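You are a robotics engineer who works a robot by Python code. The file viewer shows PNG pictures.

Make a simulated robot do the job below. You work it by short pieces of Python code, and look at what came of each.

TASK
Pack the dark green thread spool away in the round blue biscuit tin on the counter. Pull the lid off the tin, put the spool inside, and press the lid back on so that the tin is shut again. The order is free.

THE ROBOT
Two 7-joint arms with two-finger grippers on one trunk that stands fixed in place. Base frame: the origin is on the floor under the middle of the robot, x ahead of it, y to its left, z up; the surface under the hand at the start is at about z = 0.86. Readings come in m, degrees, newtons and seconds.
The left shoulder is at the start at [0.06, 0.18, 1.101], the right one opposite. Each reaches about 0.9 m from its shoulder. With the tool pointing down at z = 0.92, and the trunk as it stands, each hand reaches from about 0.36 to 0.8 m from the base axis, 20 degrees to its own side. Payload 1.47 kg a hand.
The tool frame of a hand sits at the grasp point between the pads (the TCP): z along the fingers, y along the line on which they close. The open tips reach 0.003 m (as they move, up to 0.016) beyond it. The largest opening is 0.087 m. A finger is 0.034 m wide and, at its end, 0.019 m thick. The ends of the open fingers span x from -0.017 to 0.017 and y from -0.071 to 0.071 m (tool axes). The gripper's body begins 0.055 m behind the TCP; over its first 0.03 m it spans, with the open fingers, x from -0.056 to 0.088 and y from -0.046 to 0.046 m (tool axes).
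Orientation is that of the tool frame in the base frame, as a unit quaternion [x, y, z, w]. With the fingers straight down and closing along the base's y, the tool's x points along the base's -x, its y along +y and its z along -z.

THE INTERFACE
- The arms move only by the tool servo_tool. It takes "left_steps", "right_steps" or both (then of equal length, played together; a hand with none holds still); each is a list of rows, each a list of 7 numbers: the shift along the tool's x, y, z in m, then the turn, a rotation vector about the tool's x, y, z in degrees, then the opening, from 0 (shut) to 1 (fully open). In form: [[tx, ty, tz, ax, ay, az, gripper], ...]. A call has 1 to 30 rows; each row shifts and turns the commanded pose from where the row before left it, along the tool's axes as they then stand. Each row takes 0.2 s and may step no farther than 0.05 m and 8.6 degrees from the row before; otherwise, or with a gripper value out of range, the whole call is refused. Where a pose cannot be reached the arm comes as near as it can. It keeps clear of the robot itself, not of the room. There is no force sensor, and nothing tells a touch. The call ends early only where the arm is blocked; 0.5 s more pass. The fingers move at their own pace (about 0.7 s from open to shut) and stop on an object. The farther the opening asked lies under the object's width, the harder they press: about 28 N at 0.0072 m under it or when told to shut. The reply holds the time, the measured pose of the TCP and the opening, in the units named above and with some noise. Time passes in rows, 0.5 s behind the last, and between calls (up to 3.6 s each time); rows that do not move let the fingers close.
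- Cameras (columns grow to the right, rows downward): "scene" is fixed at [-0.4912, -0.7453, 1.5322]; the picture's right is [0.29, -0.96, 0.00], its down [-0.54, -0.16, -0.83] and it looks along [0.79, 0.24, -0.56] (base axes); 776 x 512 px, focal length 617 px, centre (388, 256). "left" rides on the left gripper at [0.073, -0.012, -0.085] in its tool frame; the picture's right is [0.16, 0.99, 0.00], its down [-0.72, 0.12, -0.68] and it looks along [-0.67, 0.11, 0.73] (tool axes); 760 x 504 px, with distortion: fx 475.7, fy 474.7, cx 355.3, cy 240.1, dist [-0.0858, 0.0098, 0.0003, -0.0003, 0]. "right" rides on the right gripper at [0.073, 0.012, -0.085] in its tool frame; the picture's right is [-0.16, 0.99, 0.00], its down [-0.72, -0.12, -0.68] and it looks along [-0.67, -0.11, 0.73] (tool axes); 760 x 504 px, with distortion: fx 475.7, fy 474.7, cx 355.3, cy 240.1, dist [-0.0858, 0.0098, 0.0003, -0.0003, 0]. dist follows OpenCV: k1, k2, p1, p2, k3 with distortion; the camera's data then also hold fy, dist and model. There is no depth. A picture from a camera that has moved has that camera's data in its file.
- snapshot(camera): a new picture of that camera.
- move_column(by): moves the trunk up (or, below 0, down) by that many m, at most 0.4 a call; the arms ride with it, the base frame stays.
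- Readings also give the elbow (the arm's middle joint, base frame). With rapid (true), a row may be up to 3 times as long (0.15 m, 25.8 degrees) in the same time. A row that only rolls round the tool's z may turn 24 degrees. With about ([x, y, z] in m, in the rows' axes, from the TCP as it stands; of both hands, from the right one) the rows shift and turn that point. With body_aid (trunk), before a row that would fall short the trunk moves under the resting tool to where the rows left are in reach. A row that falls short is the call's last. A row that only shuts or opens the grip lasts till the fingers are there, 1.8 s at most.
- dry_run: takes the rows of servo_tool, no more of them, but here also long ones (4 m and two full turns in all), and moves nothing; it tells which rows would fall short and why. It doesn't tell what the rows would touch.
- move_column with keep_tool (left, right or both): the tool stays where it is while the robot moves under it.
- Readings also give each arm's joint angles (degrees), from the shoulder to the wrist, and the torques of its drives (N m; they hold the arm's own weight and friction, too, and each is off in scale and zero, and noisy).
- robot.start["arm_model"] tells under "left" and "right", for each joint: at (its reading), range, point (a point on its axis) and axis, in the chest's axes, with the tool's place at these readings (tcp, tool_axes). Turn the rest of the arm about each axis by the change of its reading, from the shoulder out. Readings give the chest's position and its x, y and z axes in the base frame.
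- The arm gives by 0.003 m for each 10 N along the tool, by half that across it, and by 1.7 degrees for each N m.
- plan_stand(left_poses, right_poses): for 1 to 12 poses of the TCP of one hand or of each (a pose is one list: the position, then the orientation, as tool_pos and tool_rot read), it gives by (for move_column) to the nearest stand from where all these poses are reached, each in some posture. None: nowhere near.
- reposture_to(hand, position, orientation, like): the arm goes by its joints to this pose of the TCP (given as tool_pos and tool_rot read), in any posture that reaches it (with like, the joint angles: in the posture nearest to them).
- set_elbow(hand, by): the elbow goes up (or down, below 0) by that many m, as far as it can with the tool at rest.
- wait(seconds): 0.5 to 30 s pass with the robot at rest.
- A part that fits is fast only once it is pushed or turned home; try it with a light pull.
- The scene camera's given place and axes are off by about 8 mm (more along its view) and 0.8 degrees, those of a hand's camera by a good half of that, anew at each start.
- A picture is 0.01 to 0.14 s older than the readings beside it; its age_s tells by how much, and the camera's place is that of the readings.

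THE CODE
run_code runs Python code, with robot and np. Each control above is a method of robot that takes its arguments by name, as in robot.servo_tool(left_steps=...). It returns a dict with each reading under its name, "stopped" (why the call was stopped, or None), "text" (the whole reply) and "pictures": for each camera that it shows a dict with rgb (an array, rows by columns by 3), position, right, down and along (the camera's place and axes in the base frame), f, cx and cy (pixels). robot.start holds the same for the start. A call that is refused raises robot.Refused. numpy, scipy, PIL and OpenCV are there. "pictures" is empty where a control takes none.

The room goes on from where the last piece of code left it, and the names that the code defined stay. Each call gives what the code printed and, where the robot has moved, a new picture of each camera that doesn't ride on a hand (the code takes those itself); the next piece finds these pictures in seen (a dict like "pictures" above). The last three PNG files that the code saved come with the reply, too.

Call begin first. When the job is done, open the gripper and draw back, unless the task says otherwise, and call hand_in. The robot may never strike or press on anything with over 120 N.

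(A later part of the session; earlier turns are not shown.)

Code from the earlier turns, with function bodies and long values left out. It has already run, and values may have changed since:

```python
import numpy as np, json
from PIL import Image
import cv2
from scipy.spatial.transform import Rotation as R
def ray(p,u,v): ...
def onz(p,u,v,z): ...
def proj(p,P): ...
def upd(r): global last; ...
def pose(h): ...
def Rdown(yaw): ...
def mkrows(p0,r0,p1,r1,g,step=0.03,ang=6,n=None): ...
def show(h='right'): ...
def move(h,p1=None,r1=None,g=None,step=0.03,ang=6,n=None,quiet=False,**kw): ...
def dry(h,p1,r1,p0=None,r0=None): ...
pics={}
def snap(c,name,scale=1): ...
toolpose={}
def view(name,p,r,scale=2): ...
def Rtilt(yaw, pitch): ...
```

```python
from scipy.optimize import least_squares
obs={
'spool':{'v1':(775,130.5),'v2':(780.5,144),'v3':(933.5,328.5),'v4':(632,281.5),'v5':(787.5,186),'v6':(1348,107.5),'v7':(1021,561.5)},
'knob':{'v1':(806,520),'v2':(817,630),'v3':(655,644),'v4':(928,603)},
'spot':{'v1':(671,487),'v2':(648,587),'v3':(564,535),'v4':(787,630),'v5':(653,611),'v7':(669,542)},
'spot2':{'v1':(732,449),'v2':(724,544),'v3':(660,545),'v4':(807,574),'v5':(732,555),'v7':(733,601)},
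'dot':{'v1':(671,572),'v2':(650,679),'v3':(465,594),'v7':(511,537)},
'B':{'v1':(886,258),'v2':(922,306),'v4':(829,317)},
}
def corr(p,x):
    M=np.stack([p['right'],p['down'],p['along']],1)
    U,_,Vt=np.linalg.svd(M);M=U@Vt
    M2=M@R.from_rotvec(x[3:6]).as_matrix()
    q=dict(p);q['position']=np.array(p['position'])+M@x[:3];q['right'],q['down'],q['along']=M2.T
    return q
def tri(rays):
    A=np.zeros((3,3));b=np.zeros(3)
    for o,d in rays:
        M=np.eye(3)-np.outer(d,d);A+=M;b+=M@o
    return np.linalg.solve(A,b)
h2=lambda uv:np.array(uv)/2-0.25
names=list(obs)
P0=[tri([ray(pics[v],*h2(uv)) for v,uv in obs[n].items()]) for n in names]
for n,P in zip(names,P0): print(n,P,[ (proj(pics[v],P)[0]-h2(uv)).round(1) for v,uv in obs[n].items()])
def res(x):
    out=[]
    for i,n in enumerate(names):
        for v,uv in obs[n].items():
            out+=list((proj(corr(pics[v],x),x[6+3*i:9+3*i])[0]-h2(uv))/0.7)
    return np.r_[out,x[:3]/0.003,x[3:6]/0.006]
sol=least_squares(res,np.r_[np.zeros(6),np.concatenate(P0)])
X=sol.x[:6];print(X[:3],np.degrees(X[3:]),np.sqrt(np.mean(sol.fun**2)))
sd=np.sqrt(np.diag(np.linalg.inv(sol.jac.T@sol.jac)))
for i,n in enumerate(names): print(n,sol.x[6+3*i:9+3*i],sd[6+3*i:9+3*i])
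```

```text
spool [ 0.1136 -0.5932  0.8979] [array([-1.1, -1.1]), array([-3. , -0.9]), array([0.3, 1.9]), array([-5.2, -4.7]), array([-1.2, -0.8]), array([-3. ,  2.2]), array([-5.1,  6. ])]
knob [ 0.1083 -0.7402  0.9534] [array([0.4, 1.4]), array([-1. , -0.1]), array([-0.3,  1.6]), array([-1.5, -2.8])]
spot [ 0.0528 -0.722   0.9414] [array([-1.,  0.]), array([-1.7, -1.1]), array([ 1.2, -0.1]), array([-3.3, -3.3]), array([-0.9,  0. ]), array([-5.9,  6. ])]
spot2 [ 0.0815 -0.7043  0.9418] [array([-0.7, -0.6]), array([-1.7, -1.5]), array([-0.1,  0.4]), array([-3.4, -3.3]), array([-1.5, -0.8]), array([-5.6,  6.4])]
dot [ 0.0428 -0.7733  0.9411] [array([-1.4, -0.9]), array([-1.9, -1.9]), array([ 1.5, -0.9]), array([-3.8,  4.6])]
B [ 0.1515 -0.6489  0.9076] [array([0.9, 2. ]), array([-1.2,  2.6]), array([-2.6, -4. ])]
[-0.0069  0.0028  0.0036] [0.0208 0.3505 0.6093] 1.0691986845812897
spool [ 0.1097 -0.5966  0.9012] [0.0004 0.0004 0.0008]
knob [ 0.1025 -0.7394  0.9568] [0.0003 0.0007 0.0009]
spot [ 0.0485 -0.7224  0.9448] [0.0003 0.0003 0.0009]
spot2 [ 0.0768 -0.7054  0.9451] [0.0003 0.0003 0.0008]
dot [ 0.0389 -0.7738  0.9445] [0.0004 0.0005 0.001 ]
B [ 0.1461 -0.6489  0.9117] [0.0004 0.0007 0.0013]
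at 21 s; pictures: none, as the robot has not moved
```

```python
def C(v): return corr(pics[v],X)
def circ(c,r,z,n=360):
    t=np.linspace(0,2*np.pi,n,endpoint=False); return np.stack([c[0]+r*np.cos(t),c[1]+r*np.sin(t),np.full(n,z)],1)
# hand-picked edge points (2x pictures)
bot={'v1':[(803,194),(700,215),(900,216),(640,260),(960,268)],'v2':[(810,220),(700,240),(920,243),(620,292),(990,295)],'v3':[(655,280),(560,297),(760,301),(490,345),(830,352)],'v4':[(920,226),(820,244),(1020,243),(740,289),(1080,289)],'v7':[(660,320),(560,341),(760,342),(490,390),(840,405)],'v6':[(1036,460),(1052,375),(1120,283),(1200,237)]}
top={'v1':[(567,486),(1041,455),(800,642),(612,581),(1016,538),(700,630),(920,618)],'v2':[(520,570),(553,662),(596,697)],'v3':[(916,585),(884,674)],'v4':[(651,560),(718,680),(672,636)],'v5':[(526,615),(548,709),(545,517)],'v7':[(927,635)]}
def fitc(pts,z0,r0,c0=(0.1025,-0.7394)):
    def f(x):
        out=[]
        for v,l in pts.items():
            for uv in l:
                P=onz(C(v),*h2(uv),x[3]); out.append(np.hypot(P[0]-x[0],P[1]-x[1])-x[2])
        return np.array(out)*1000
    so=least_squares(f,[*c0,r0,z0]); print(so.x,so.fun.round(1)); return so.x
b=fitc(bot,.86,.095);t=fitc(top,.945,.097)
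def overlay(v,curves,name,box=None,k=3):
    p=C(v) if isinstance(v,str) else v
    im=cv2.resize(p['rgb'],None,fx=k,fy=k,interpolation=cv2.INTER_CUBIC).copy()
    for P in curves:
        for u in proj(p,P):
            if np.all(np.abs(u)<3000): cv2.circle(im,(int(round((u[0]+.5)*k-.5)),int(round((u[1]+.5)*k-.5))),1,(255,0,0),-1)
    if box: im=im[int(box[1]*k):int(box[3]*k),int(box[0]*k):int(box[2]*k)]
    Image.fromarray(im).save(name)
cv=[circ(b,b[2],b[3],90),circ(t,t[2],t[3],90),circ((0.1097,-0.5966),0.0145,0.9012,24),circ((0.1097,-0.5966),0.0145,0.86,24)]
overlay('v2',cv,'o1.png',(230,0,600,360),4)
overlay('v4',cv,'o2.png',(270,70,640,360),4)
```

```text
[ 0.1023 -0.7396  0.0962  0.8564] [ 0.4  0.5  1.  -1.2  0.5  0.7  0.6  0.4 -0.8 -0.3 -0.9 -0.6 -1.3 -1.7
 -2.9 -0.6 -0.9  0.9 -1.   0.3  0.8 -0.4  0.5 -1.1 -1.3  0.9  2.7  3.1
  1.7]
[ 0.1034 -0.7383  0.099   0.9439] [ 0.4 -0.6 -1.1 -0.1  0.4 -0.8  2.1  0.3  0.2 -1.5 -1.7  0.8  0.7  0.3
  0.6  0.4  0.1  0.  -0.4]
at 21 s; pictures: o1.png, o2.png
```

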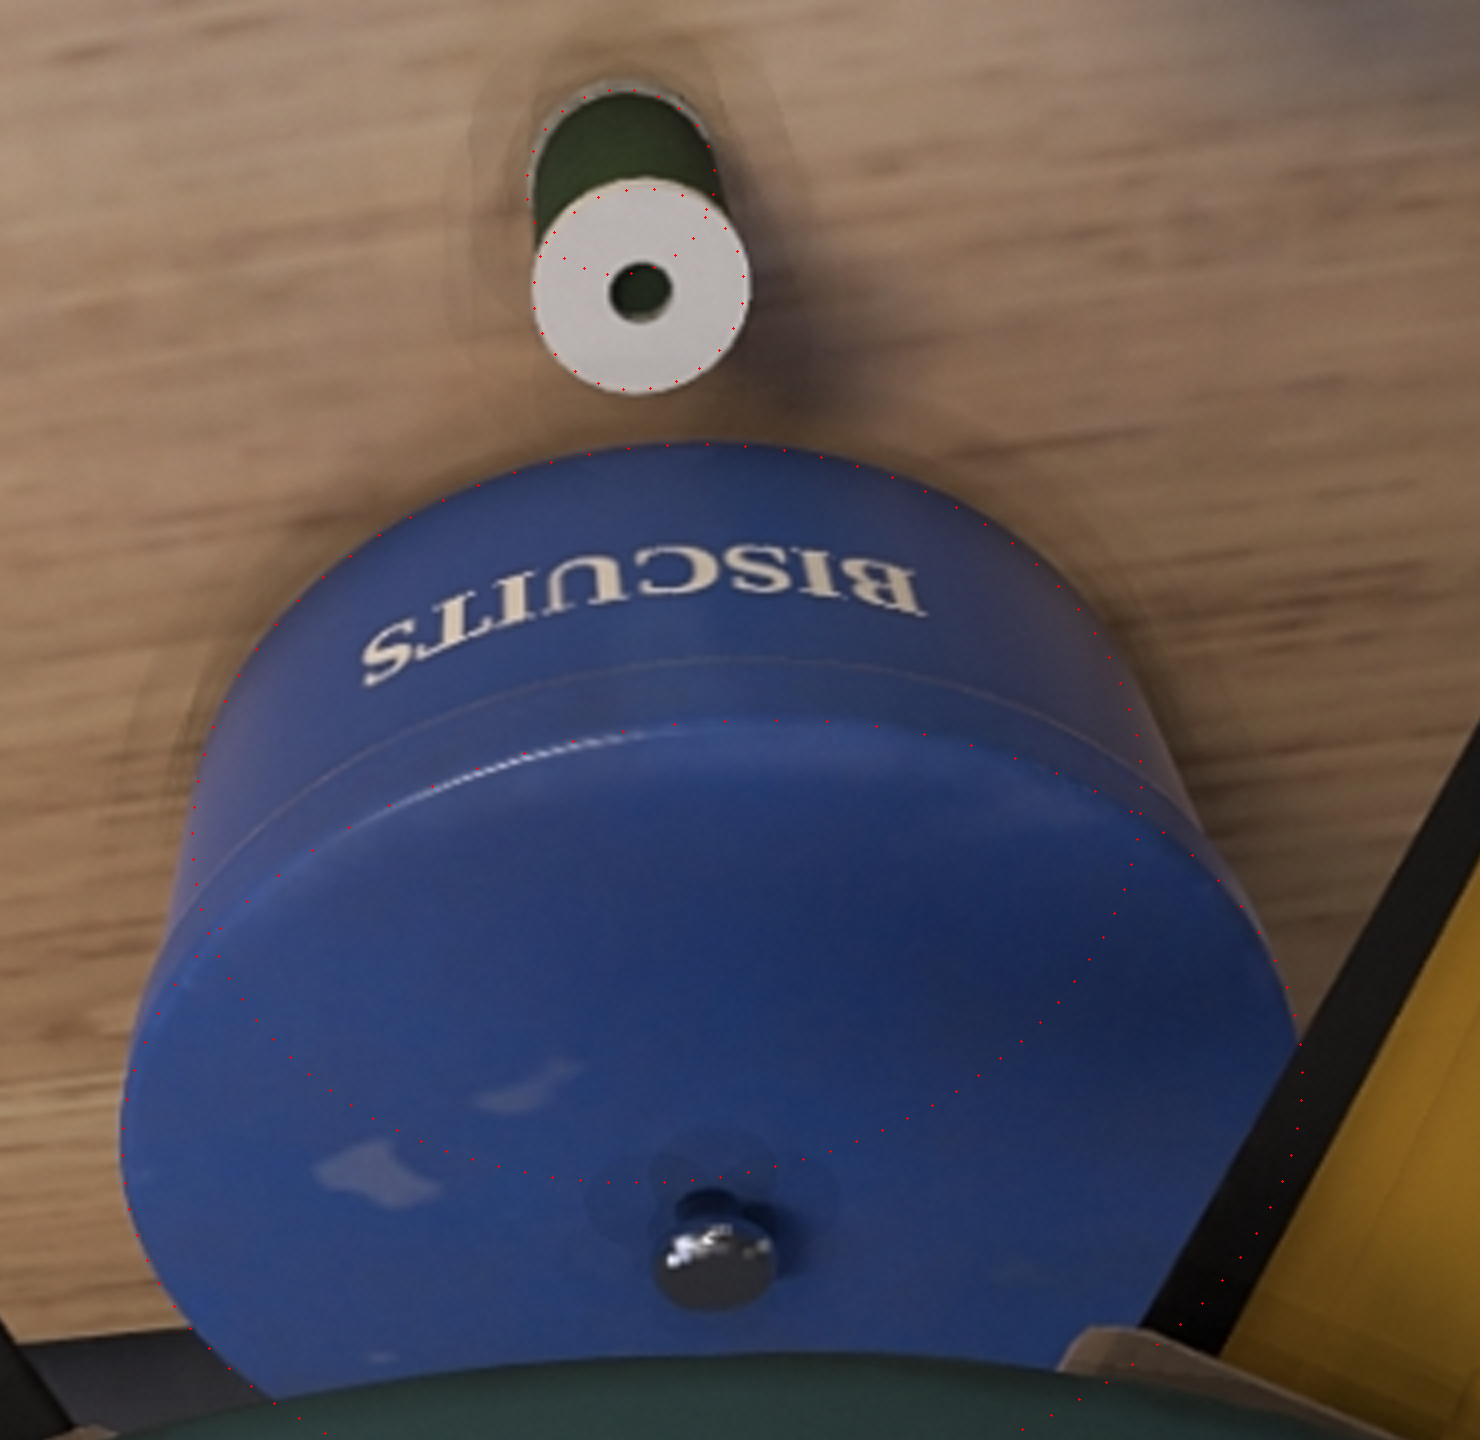

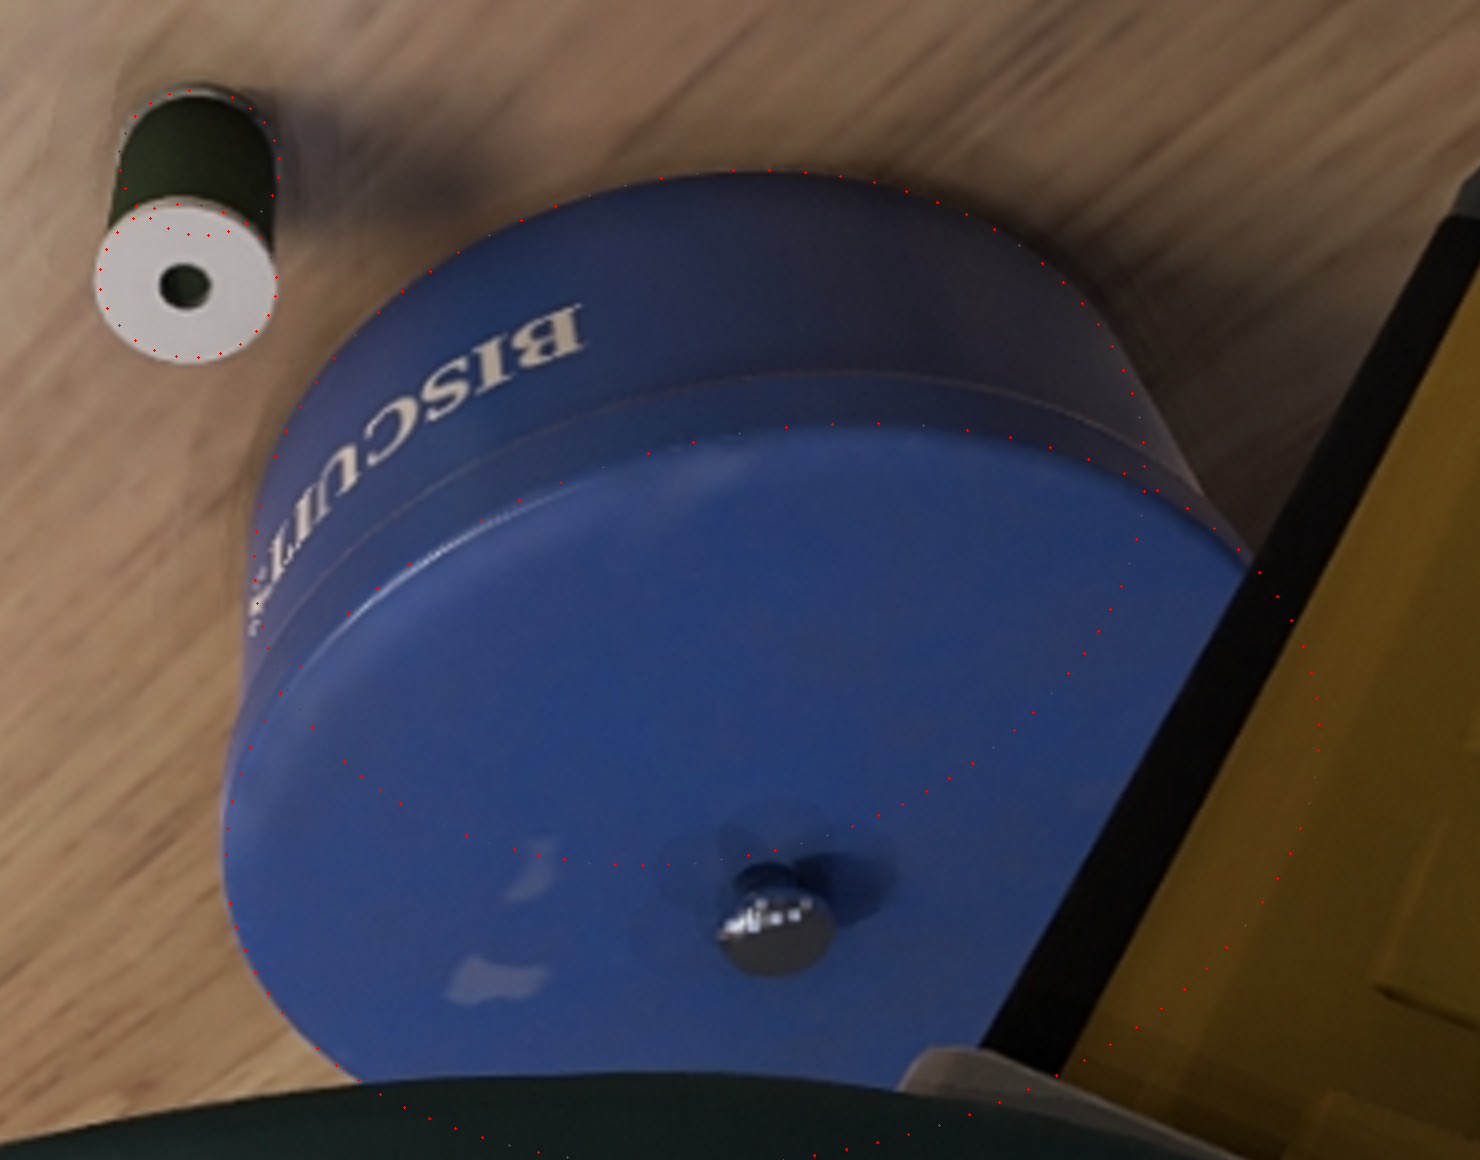

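```python
K=np.array([0.1027,-0.7392])
move('right',[K[0],K[1],1.10],Rdown(-90),g=1.0)
move('right',[K[0],K[1],1.02],g=0.0)
upd(robot.wait(seconds=0.8));show()
snap('right','k0',2);toolpose['k0']=pose('right')
p,r=pose('right')
def tp(v,P): return toolpose[v][0]+toolpose[v][1].apply(P)
cv=[tp('k0',np.array([[x,0,z] for x in(-.017,0,.017) for z in np.arange(-.02,.0161,.002)])),circ(K,.099,.944,120),circ(K,.01,.957,16)]
overlay('k0',cv,'o1.png',None,2)
move('right',g=0.5,n=4)
snap('right','k1',2);toolpose['k1']=pose('right')
```

```text
right t 24.3 pos [ 0.1012 -0.7383  1.0981] cmd [ 0.1027 -0.7392  1.1   ] rot err [ 0.    0.   -0.16] gap 0.0869 
  q [70.8, 14.6, -18.0, 77.9, 4.0, 68.1, 1.7] tau [-0.17, -12.88, -1.2, -7.35, 0.15, -0.02, -0.02] elbow [0.0882, -0.4123, 1.3815] chest [0.0303, -0.0004, 1.1007]
right t 25.7 pos [ 0.1038 -0.7381  1.0182] cmd [ 0.1027 -0.7392  1.02  ] rot err [ 0.24 -0.24 -0.  ] gap 0.0 
  q [71.5, 19.5, -18.0, 83.8, 6.2, 57.7, 0.2] tau [-0.88, -13.5, -1.31, -6.8, 0.01, 0.07, 0.0] elbow [0.0988, -0.4362, 1.3612] chest [0.0302, -0.0004, 1.1007]
right t 26.5 pos [ 0.1037 -0.7379  1.0186] cmd [ 0.1027 -0.7392  1.02  ] rot err [ 0.16 -0.16 -0.  ] gap 0.0 
  q [71.5, 19.5, -18.0, 83.8, 6.2, 57.7, 0.2] tau [-1.1, -13.11, -1.31, -7.01, 0.06, 0.07, 0.02] elbow [0.0988, -0.4362, 1.3612] chest [0.0301, -0.0002, 1.1007]
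right t 27.8 pos [ 0.1037 -0.7379  1.0186] cmd [ 0.1027 -0.7392  1.02  ] rot err [ 0.16 -0.16 -0.  ] gap 0.0453 
  q [71.5, 19.5, -18.0, 83.8, 6.2, 57.7, 0.2] tau [-1.0, -12.96, -1.14, -6.83, 0.05, 0.05, -0.01] elbow [0.0988, -0.4362, 1.3612] chest [0.0301, -0.0002, 1.1007]
at 28 s; pictures: scene, k0.png, o1.png, k1.png
```

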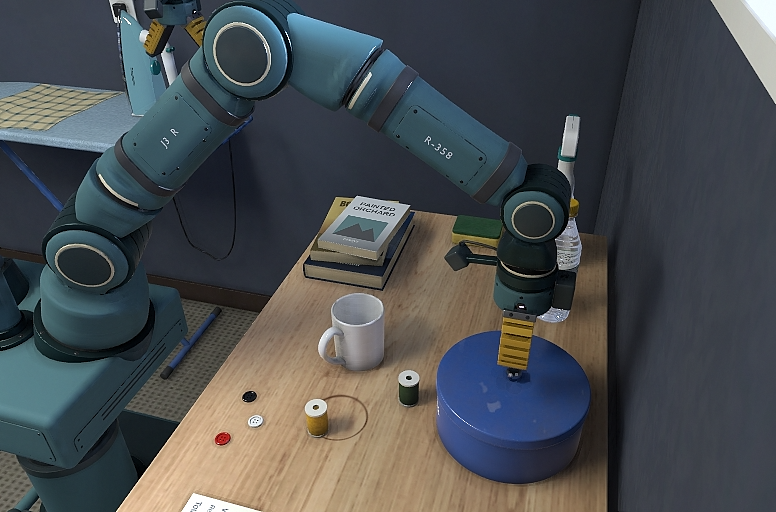

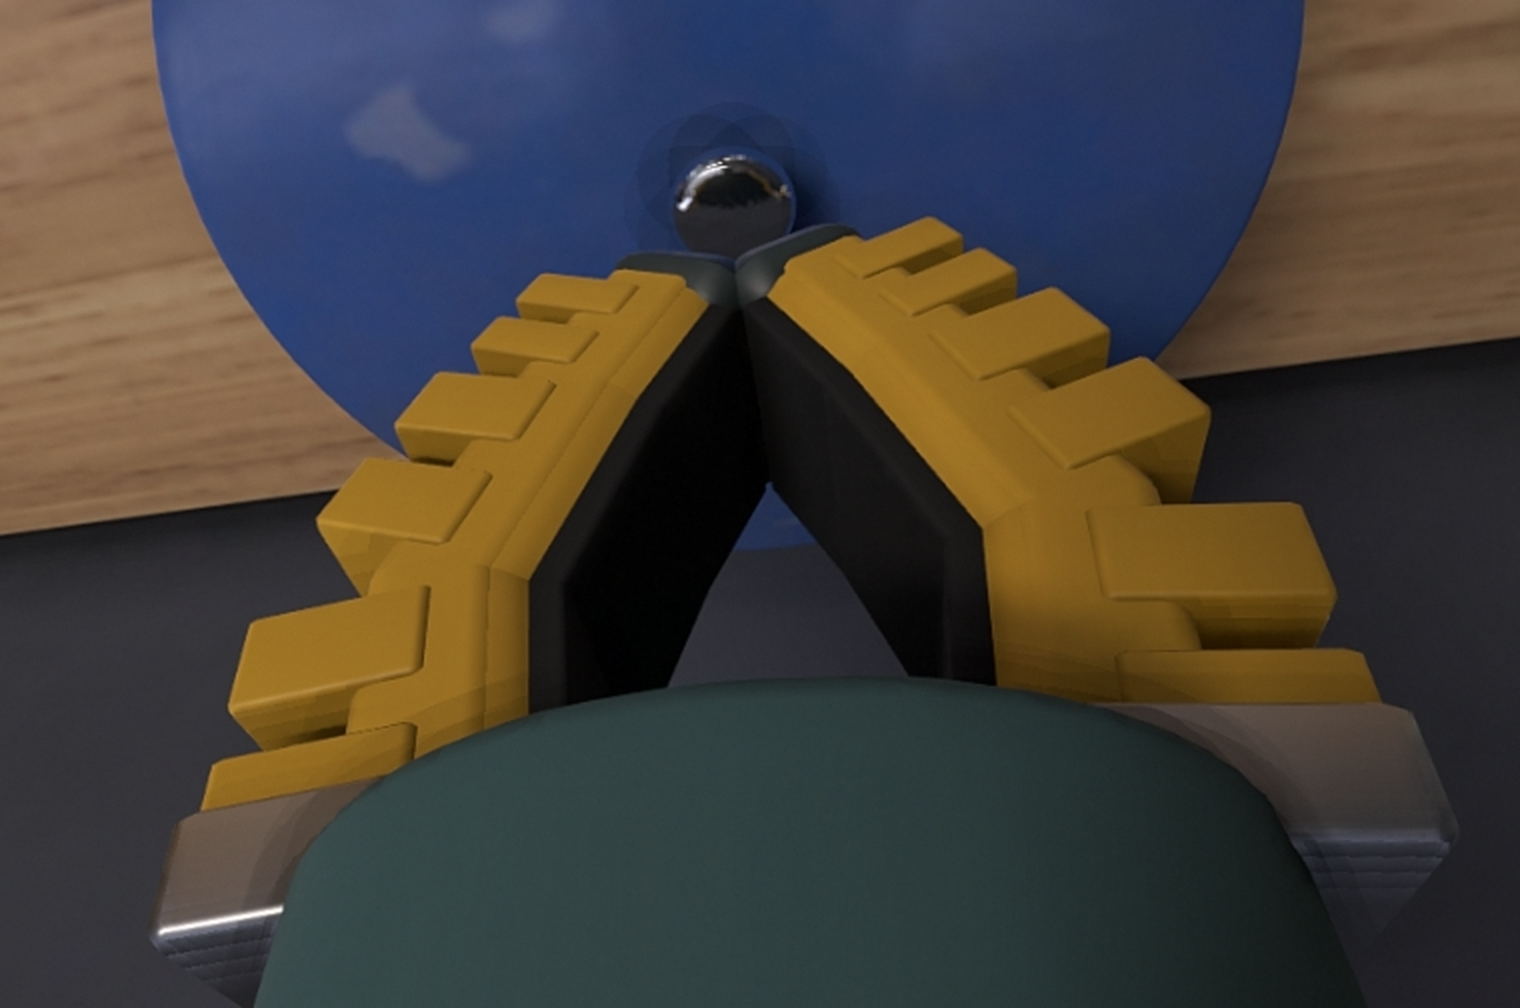

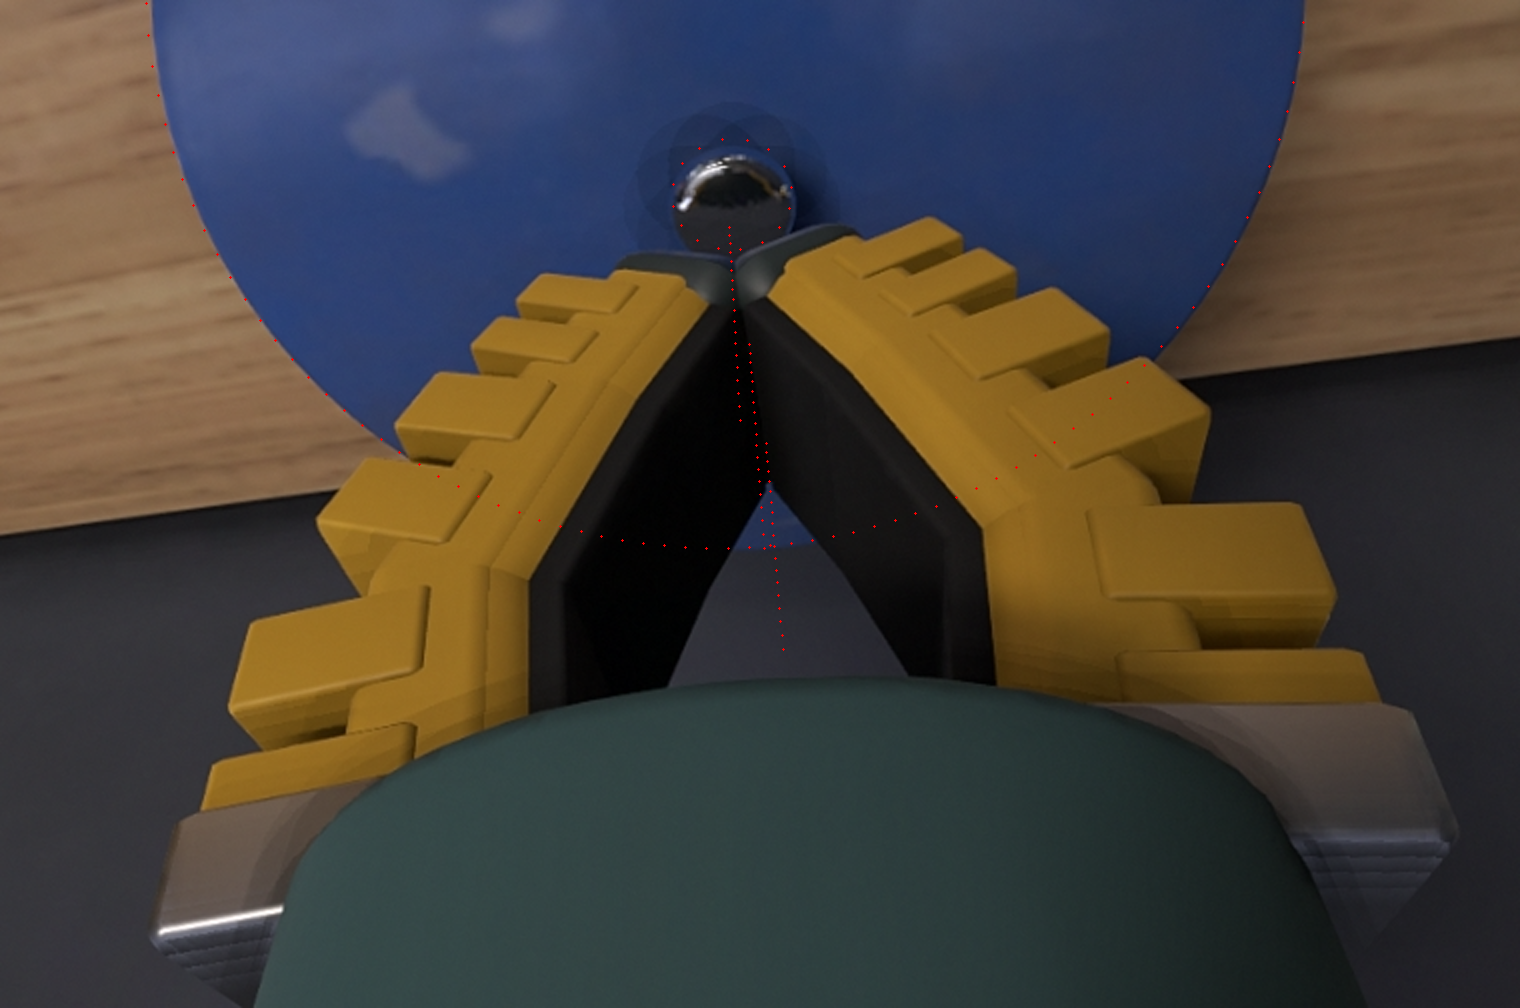

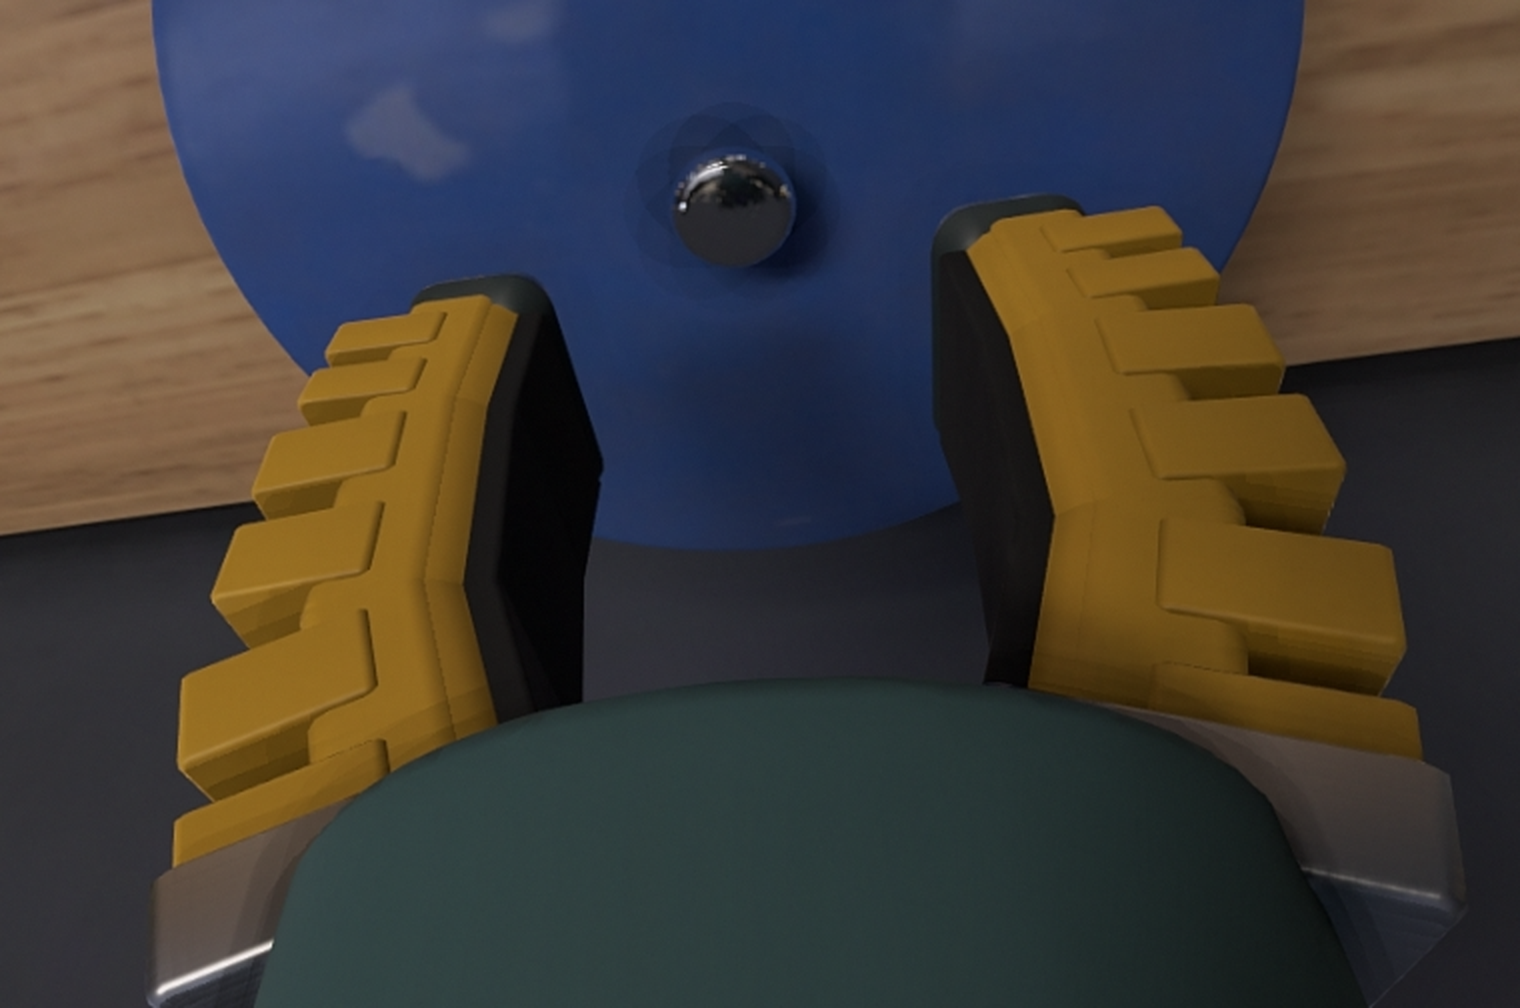

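```python
move('right',[K[0],K[1]-0.001,0.985],g=0.42,step=0.012)
snap('right','k2',2);toolpose['k2']=pose('right')
move('right',[K[0]-0.0003,K[1]-0.0012,0.9645],step=0.006)
snap('right','k3',2);toolpose['k3']=pose('right')
Image.fromarray(robot.snapshot(camera='scene')['pictures']['scene']['rgb'][250:500,400:630]).resize((920,1000),Image.LANCZOS).save('sc.png')
```

```text
right t 28.8 pos [ 0.1039 -0.7392  0.9845] cmd [ 0.1027 -0.7402  0.985 ] rot err [ 0.24 -0.08 -0.  ] gap 0.0375 
  q [72.1, 22.4, -17.7, 85.1, 7.4, 53.6, -0.7] tau [-0.88, -13.67, -1.45, -6.39, 0.08, -0.01, 0.01] elbow [0.1038, -0.4483, 1.3481] chest [0.0301, -0.0003, 1.1007]
right t 29.9 pos [ 0.1028 -0.7397  0.9657] cmd [ 0.1024 -0.7404  0.9645] rot err [ 0.08 -0.08 -0.16] gap 0.0381 
  q [74.2, 23.9, -15.2, 85.5, 6.7, 51.5, -0.2] tau [-1.07, -12.34, -1.52, -6.56, 0.06, -0.14, 0.05] elbow [0.1002, -0.4538, 1.3378] chest [0.0293, 0.0014, 1.0995]
at 30 s; pictures: scene, k2.png, k3.png, sc.png
```

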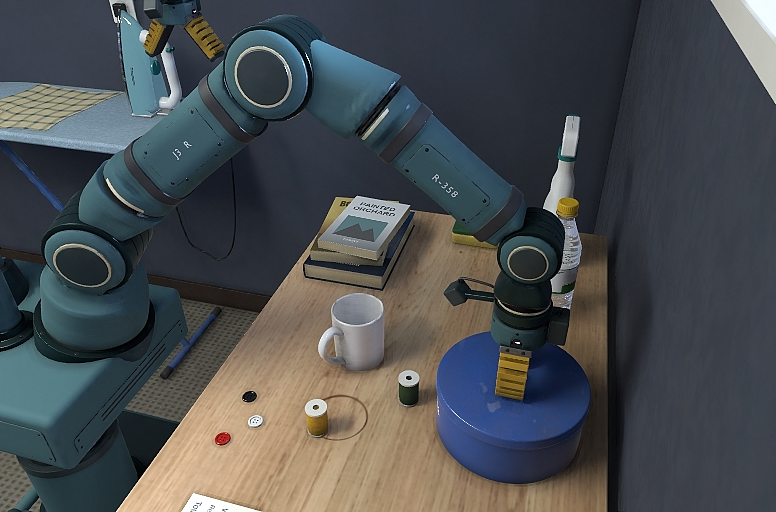

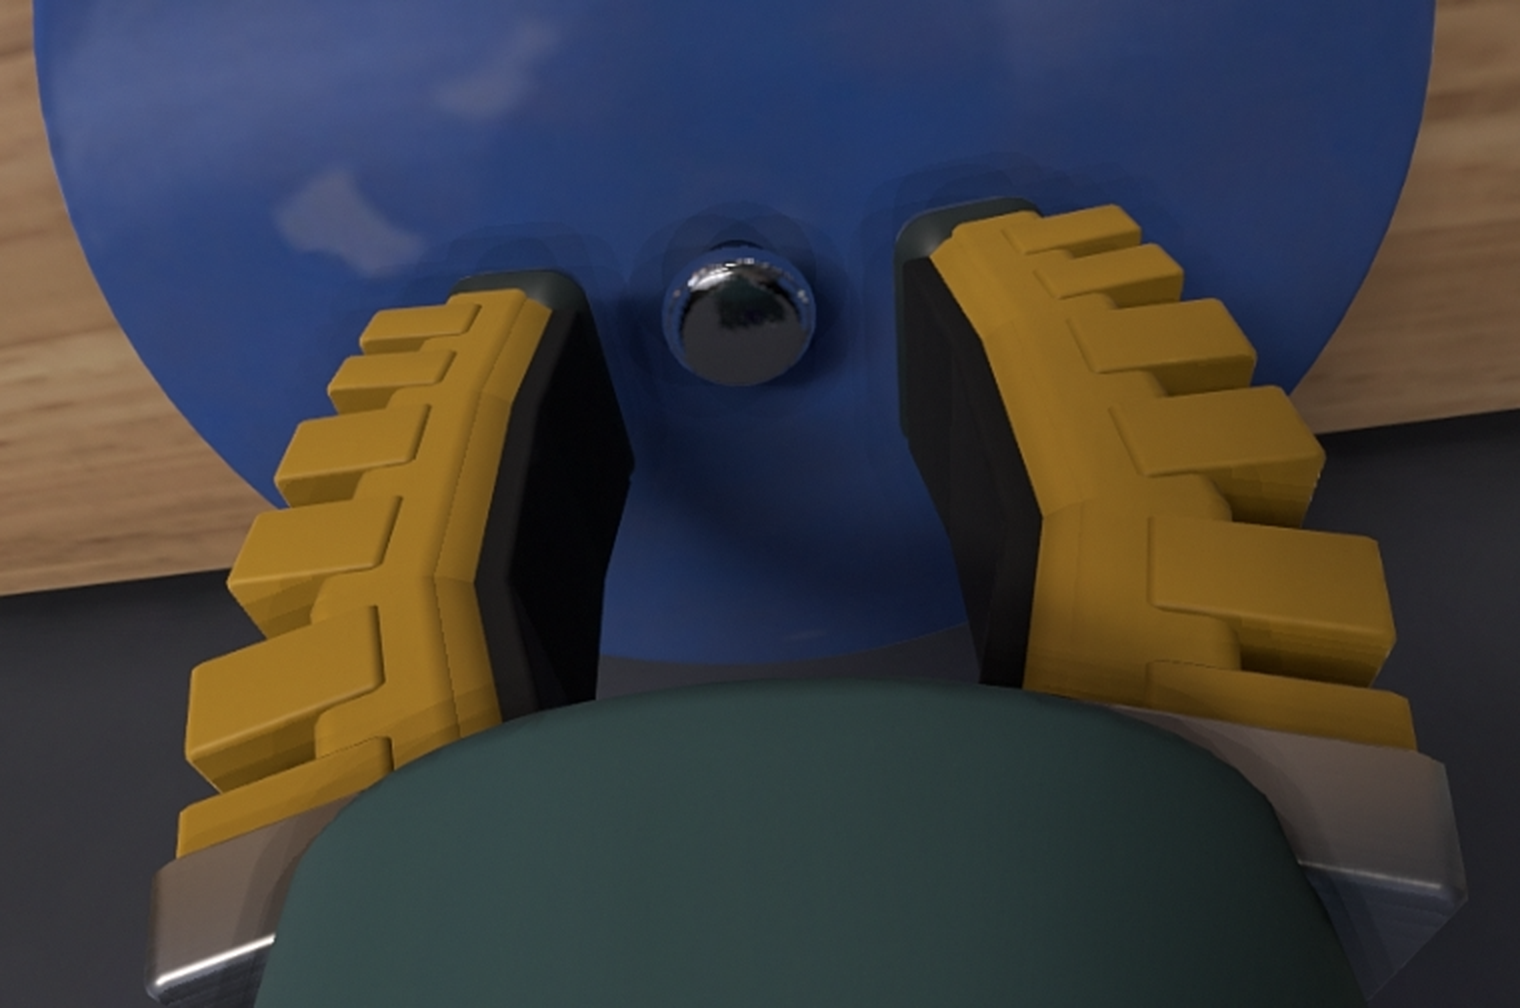

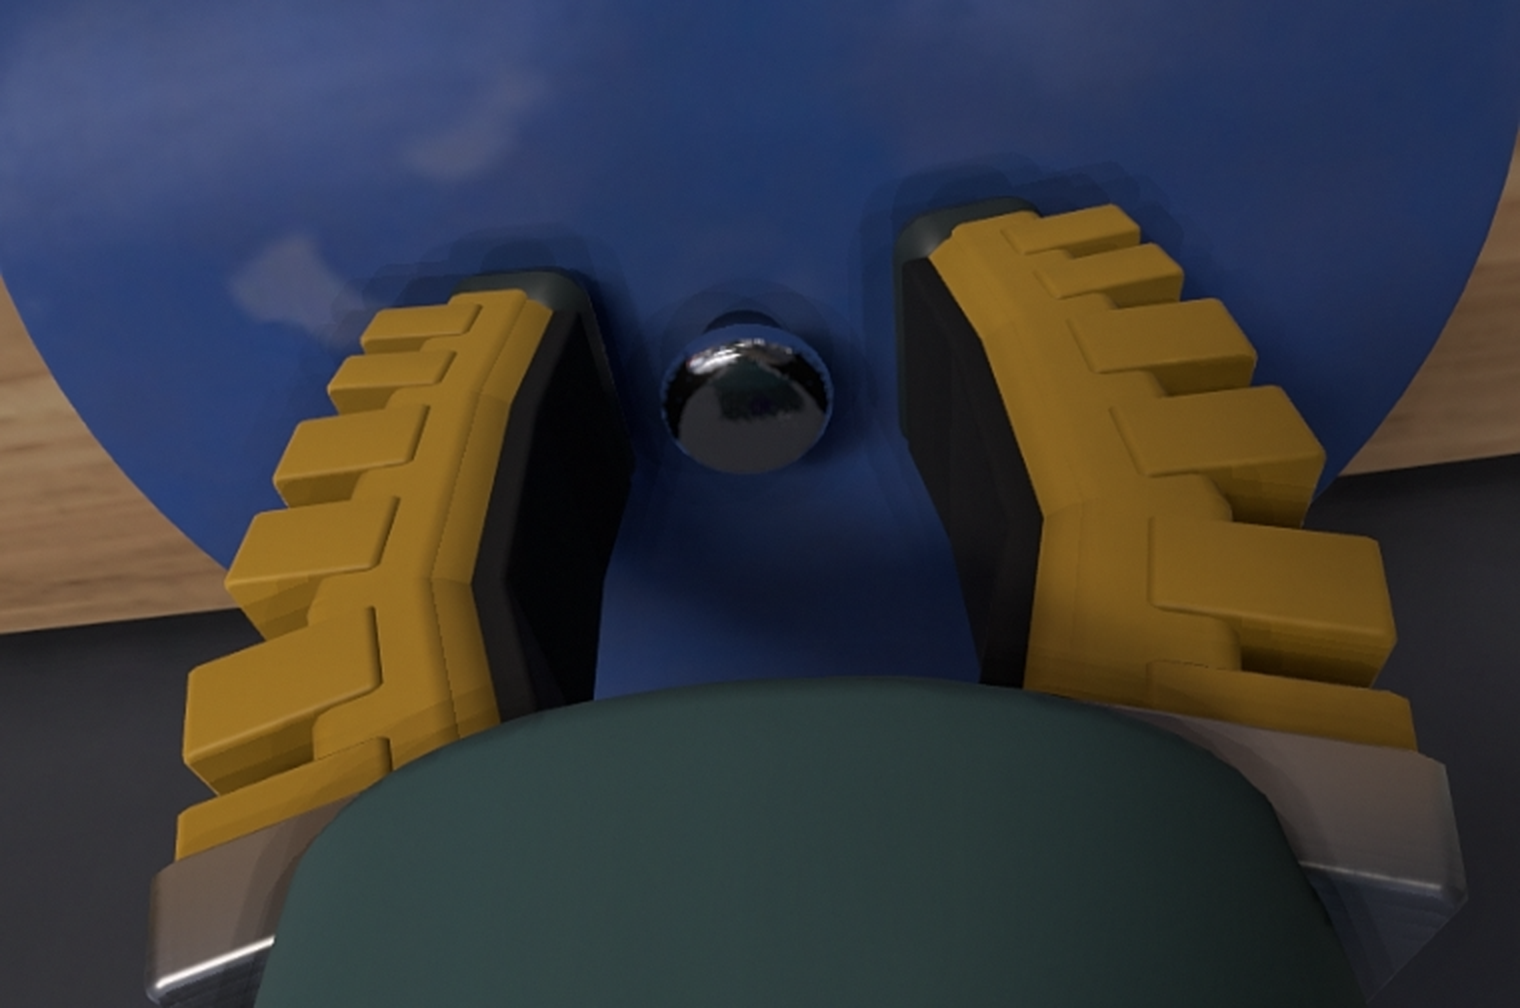

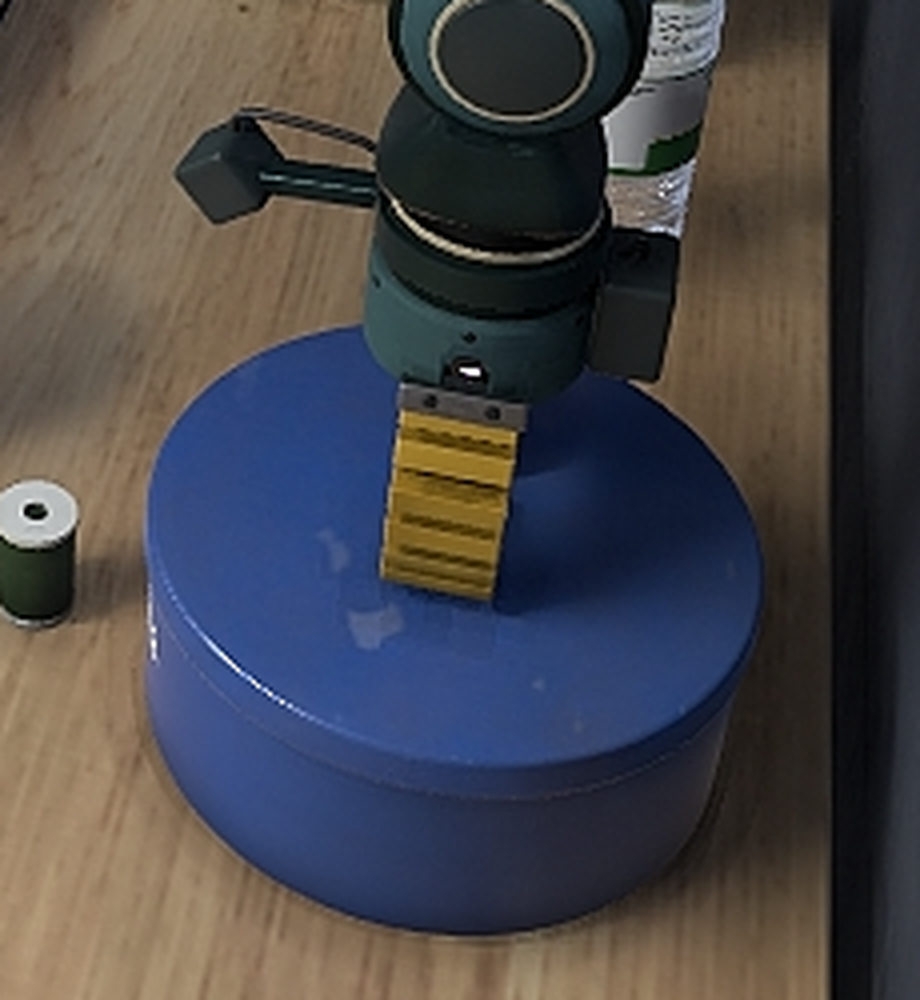

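```python
print(robot.wait(seconds=0.5)['text'])
obs['knob'].update({'k1':(734,206),'k2':(739,316),'k3':(746,398)})
obs['spot'].update({'k1':(405,136),'k2':(345,224)})
obs['spot2'].update({'k2':(497,75),'k3':(473,128)})
P0=[tri([ray(C(v),*h2(uv)) for v,uv in obs[n].items()]) for n in names]
sol=least_squares(res,np.r_[X,np.concatenate(P0)],loss='soft_l1')
print(sol.x[:3],np.degrees(sol.x[3:6]),np.sqrt(np.mean(sol.fun**2)))
for i,n in enumerate(names):
    P=sol.x[6+3*i:9+3*i]
    print(n,P,{v:(proj(corr(pics[v],sol.x),P)[0]-h2(uv)).round(1).tolist() for v,uv in obs[n].items()})
```

```text
clock: 30.4
left_tool_pos: [0.4936, -0.0688, 1.2163]
left_tool_rot: [0.0, 1.0, 0.0, 0.0]
left_finger_gap: 0.0872
left_joint angles: [-42.1, 31.8, -6.0, 79.4, -12.9, 81.3, 40.0]
left_joint torques: [-5.36, -15.67, 1.86, -8.08, 0.0, 0.05, 0.01]
left_elbow: [0.2278, 0.1418, 1.4217]
right_tool_pos: [0.1029, -0.7398, 0.9656]
right_tool_rot: [0.708, 0.706, 0.001, 0.0]
right_finger_gap: 0.0381
right_joint angles: [74.1, 23.9, -15.3, 85.5, 6.7, 51.5, -0.2]
right_joint torques: [-0.9, -12.38, -1.24, -6.04, 0.12, -0.16, -0.03]
right_elbow: [0.1002, -0.4538, 1.3378]
trunk travel left (down, up): [-0.1, 0.13]
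chest position: [0.0293, 0.0012, 1.0994]
chest axes: [[1.0, 0.0, 0.0001], [0.0, 1.0, -0.0003], [-0.0001, 0.0003, 1.0]]
[-0.0061  0.0011  0.0022] [-0.2315  0.1827  0.5753] 1.8224217880164046
spool [ 0.1098 -0.5961  0.9007] {'v1': [-0.2, 0.0], 'v2': [-0.9, 1.3], 'v3': [1.5, -1.3], 'v4': [0.7, -0.2], 'v5': [0.1, -0.6], 'v6': [0.2, -0.0], 'v7': [-0.5, 0.2]}
knob [ 0.1027 -0.74    0.9564] {'v1': [0.3, 0.9], 'v2': [-0.3, 0.5], 'v3': [1.1, -0.9], 'v4': [1.1, -0.2], 'k1': [-1.7, 0.6], 'k2': [4.8, -1.8], 'k3': [-0.4, 0.2]}
spot [ 0.0482 -0.7222  0.9447] {'v1': [-0.8, 0.6], 'v2': [-0.7, 0.7], 'v3': [1.9, -2.1], 'v4': [0.3, -0.3], 'v5': [-0.1, 0.5], 'v7': [-0.1, 0.4], 'k1': [-1.6, -0.0], 'k2': [4.8, -0.2]}
spot2 [ 0.0766 -0.7053  0.9447] {'v1': [-0.5, -0.0], 'v2': [-0.6, 0.1], 'v3': [0.7, -1.9], 'v4': [0.7, -0.1], 'v5': [-0.6, -0.2], 'v7': [-0.3, 0.7], 'k2': [5.1, -1.9], 'k3': [-0.5, 2.0]}
dot [ 0.0385 -0.774   0.9444] {'v1': [-0.4, 0.1], 'v2': [-0.1, 0.3], 'v3': [1.6, -1.2], 'v7': [-0.5, 0.3]}
B [ 0.1463 -0.6489  0.9106] {'v1': [0.6, 0.1], 'v2': [-0.4, 1.1], 'v4': [-0.5, -1.2]}
at 30 s; pictures: scene
```

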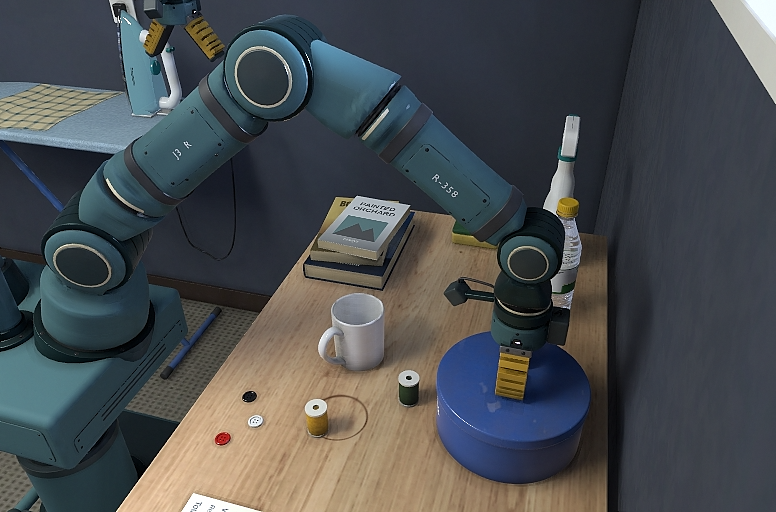

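```python
X=sol.x[:6].copy()
def intool(v,uv,axis,val):
    o,d=ray(C(v),*h2(uv));p,r=toolpose[v];o=r.inv().apply(o-p);d=r.inv().apply(d)
    return o+d*(val-o[axis])/d[axis]
for uv in [(540,270),(470,275),(1010,198),(940,210)]: print(intool('k3',uv,0,0.017))
for uv in [(634,462),(902,432)]: print(intool('k3',uv,0,-0.017))
def scn(name='sc',box=(400,250,630,500),k=4):
    q=robot.snapshot(camera='scene')['pictures']['scene'];pics[name]=q
    Image.fromarray(q['rgb']).crop(box).resize(((box[2]-box[0])*k,(box[3]-box[1])*k),Image.LANCZOS).save(name+'.png');return q
move('right',[K[0]-0.0003,K[1]-0.0012,0.961],step=0.002)
move('right',g=0.28,n=3)
move('right',g=0.0,n=1)
upd(robot.wait(seconds=0.5));show()
snap('right','g0',2);toolpose['g0']=pose('right')
scn('s_g0');
```

```text
[ 0.017  -0.0228  0.018 ]
[ 0.017  -0.0321  0.0196]
[0.017  0.0343 0.0186]
[0.017  0.0259 0.0181]
[-0.017  -0.0185  0.0191]
[-0.017   0.0204  0.0182]
right t 31.0 pos [ 0.1028 -0.7397  0.9654] cmd [ 0.1024 -0.7404  0.961 ] rot err [ 0.   -0.16 -0.16] gap 0.0384 
  q [74.2, 24.0, -15.3, 85.6, 6.8, 51.3, -0.2] tau [-0.44, -9.82, -0.95, -3.7, 0.16, -0.13, -0.03] elbow [0.1002, -0.4538, 1.3378] chest [0.0293, 0.0017, 1.0995]
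right t 32.6 pos [ 0.1023 -0.7393  0.9666] cmd [ 0.1024 -0.7404  0.961 ] rot err [-0.16 -0.    0.24] gap 0.0259 
  q [74.0, 23.9, -15.3, 85.8, 6.5, 50.9, -0.4] tau [-1.24, -9.88, -0.54, -3.53, 0.28, 0.03, -0.02] elbow [0.0982, -0.4514, 1.3383] chest [0.0292, 0.0016, 1.0994]
right t 34.8 pos [ 0.102  -0.7396  0.9666] cmd [ 0.1024 -0.7404  0.961 ] rot err [-0.16  0.16 -0.  ] gap 0.0151 
  q [74.0, 23.9, -15.4, 85.7, 6.4, 51.0, -0.3] tau [-1.75, -9.79, -0.21, -3.12, 0.26, 0.07, 0.02] elbow [0.0982, -0.4514, 1.3383] chest [0.0292, 0.0016, 1.0994]
right t 35.3 pos [ 0.102  -0.7396  0.9666] cmd [ 0.1024 -0.7404  0.961 ] rot err [-0.16  0.16 -0.  ] gap 0.0151 
  q [74.0, 23.9, -15.4, 85.8, 6.4, 50.9, -0.3] tau [-1.46, -9.69, -0.27, -3.15, 0.3, 0.12, 0.04] elbow [0.0982, -0.4514, 1.3383] chest [0.0292, 0.0016, 1.0994]
at 35 s; pictures: scene, g0.png, s_g0.png
```

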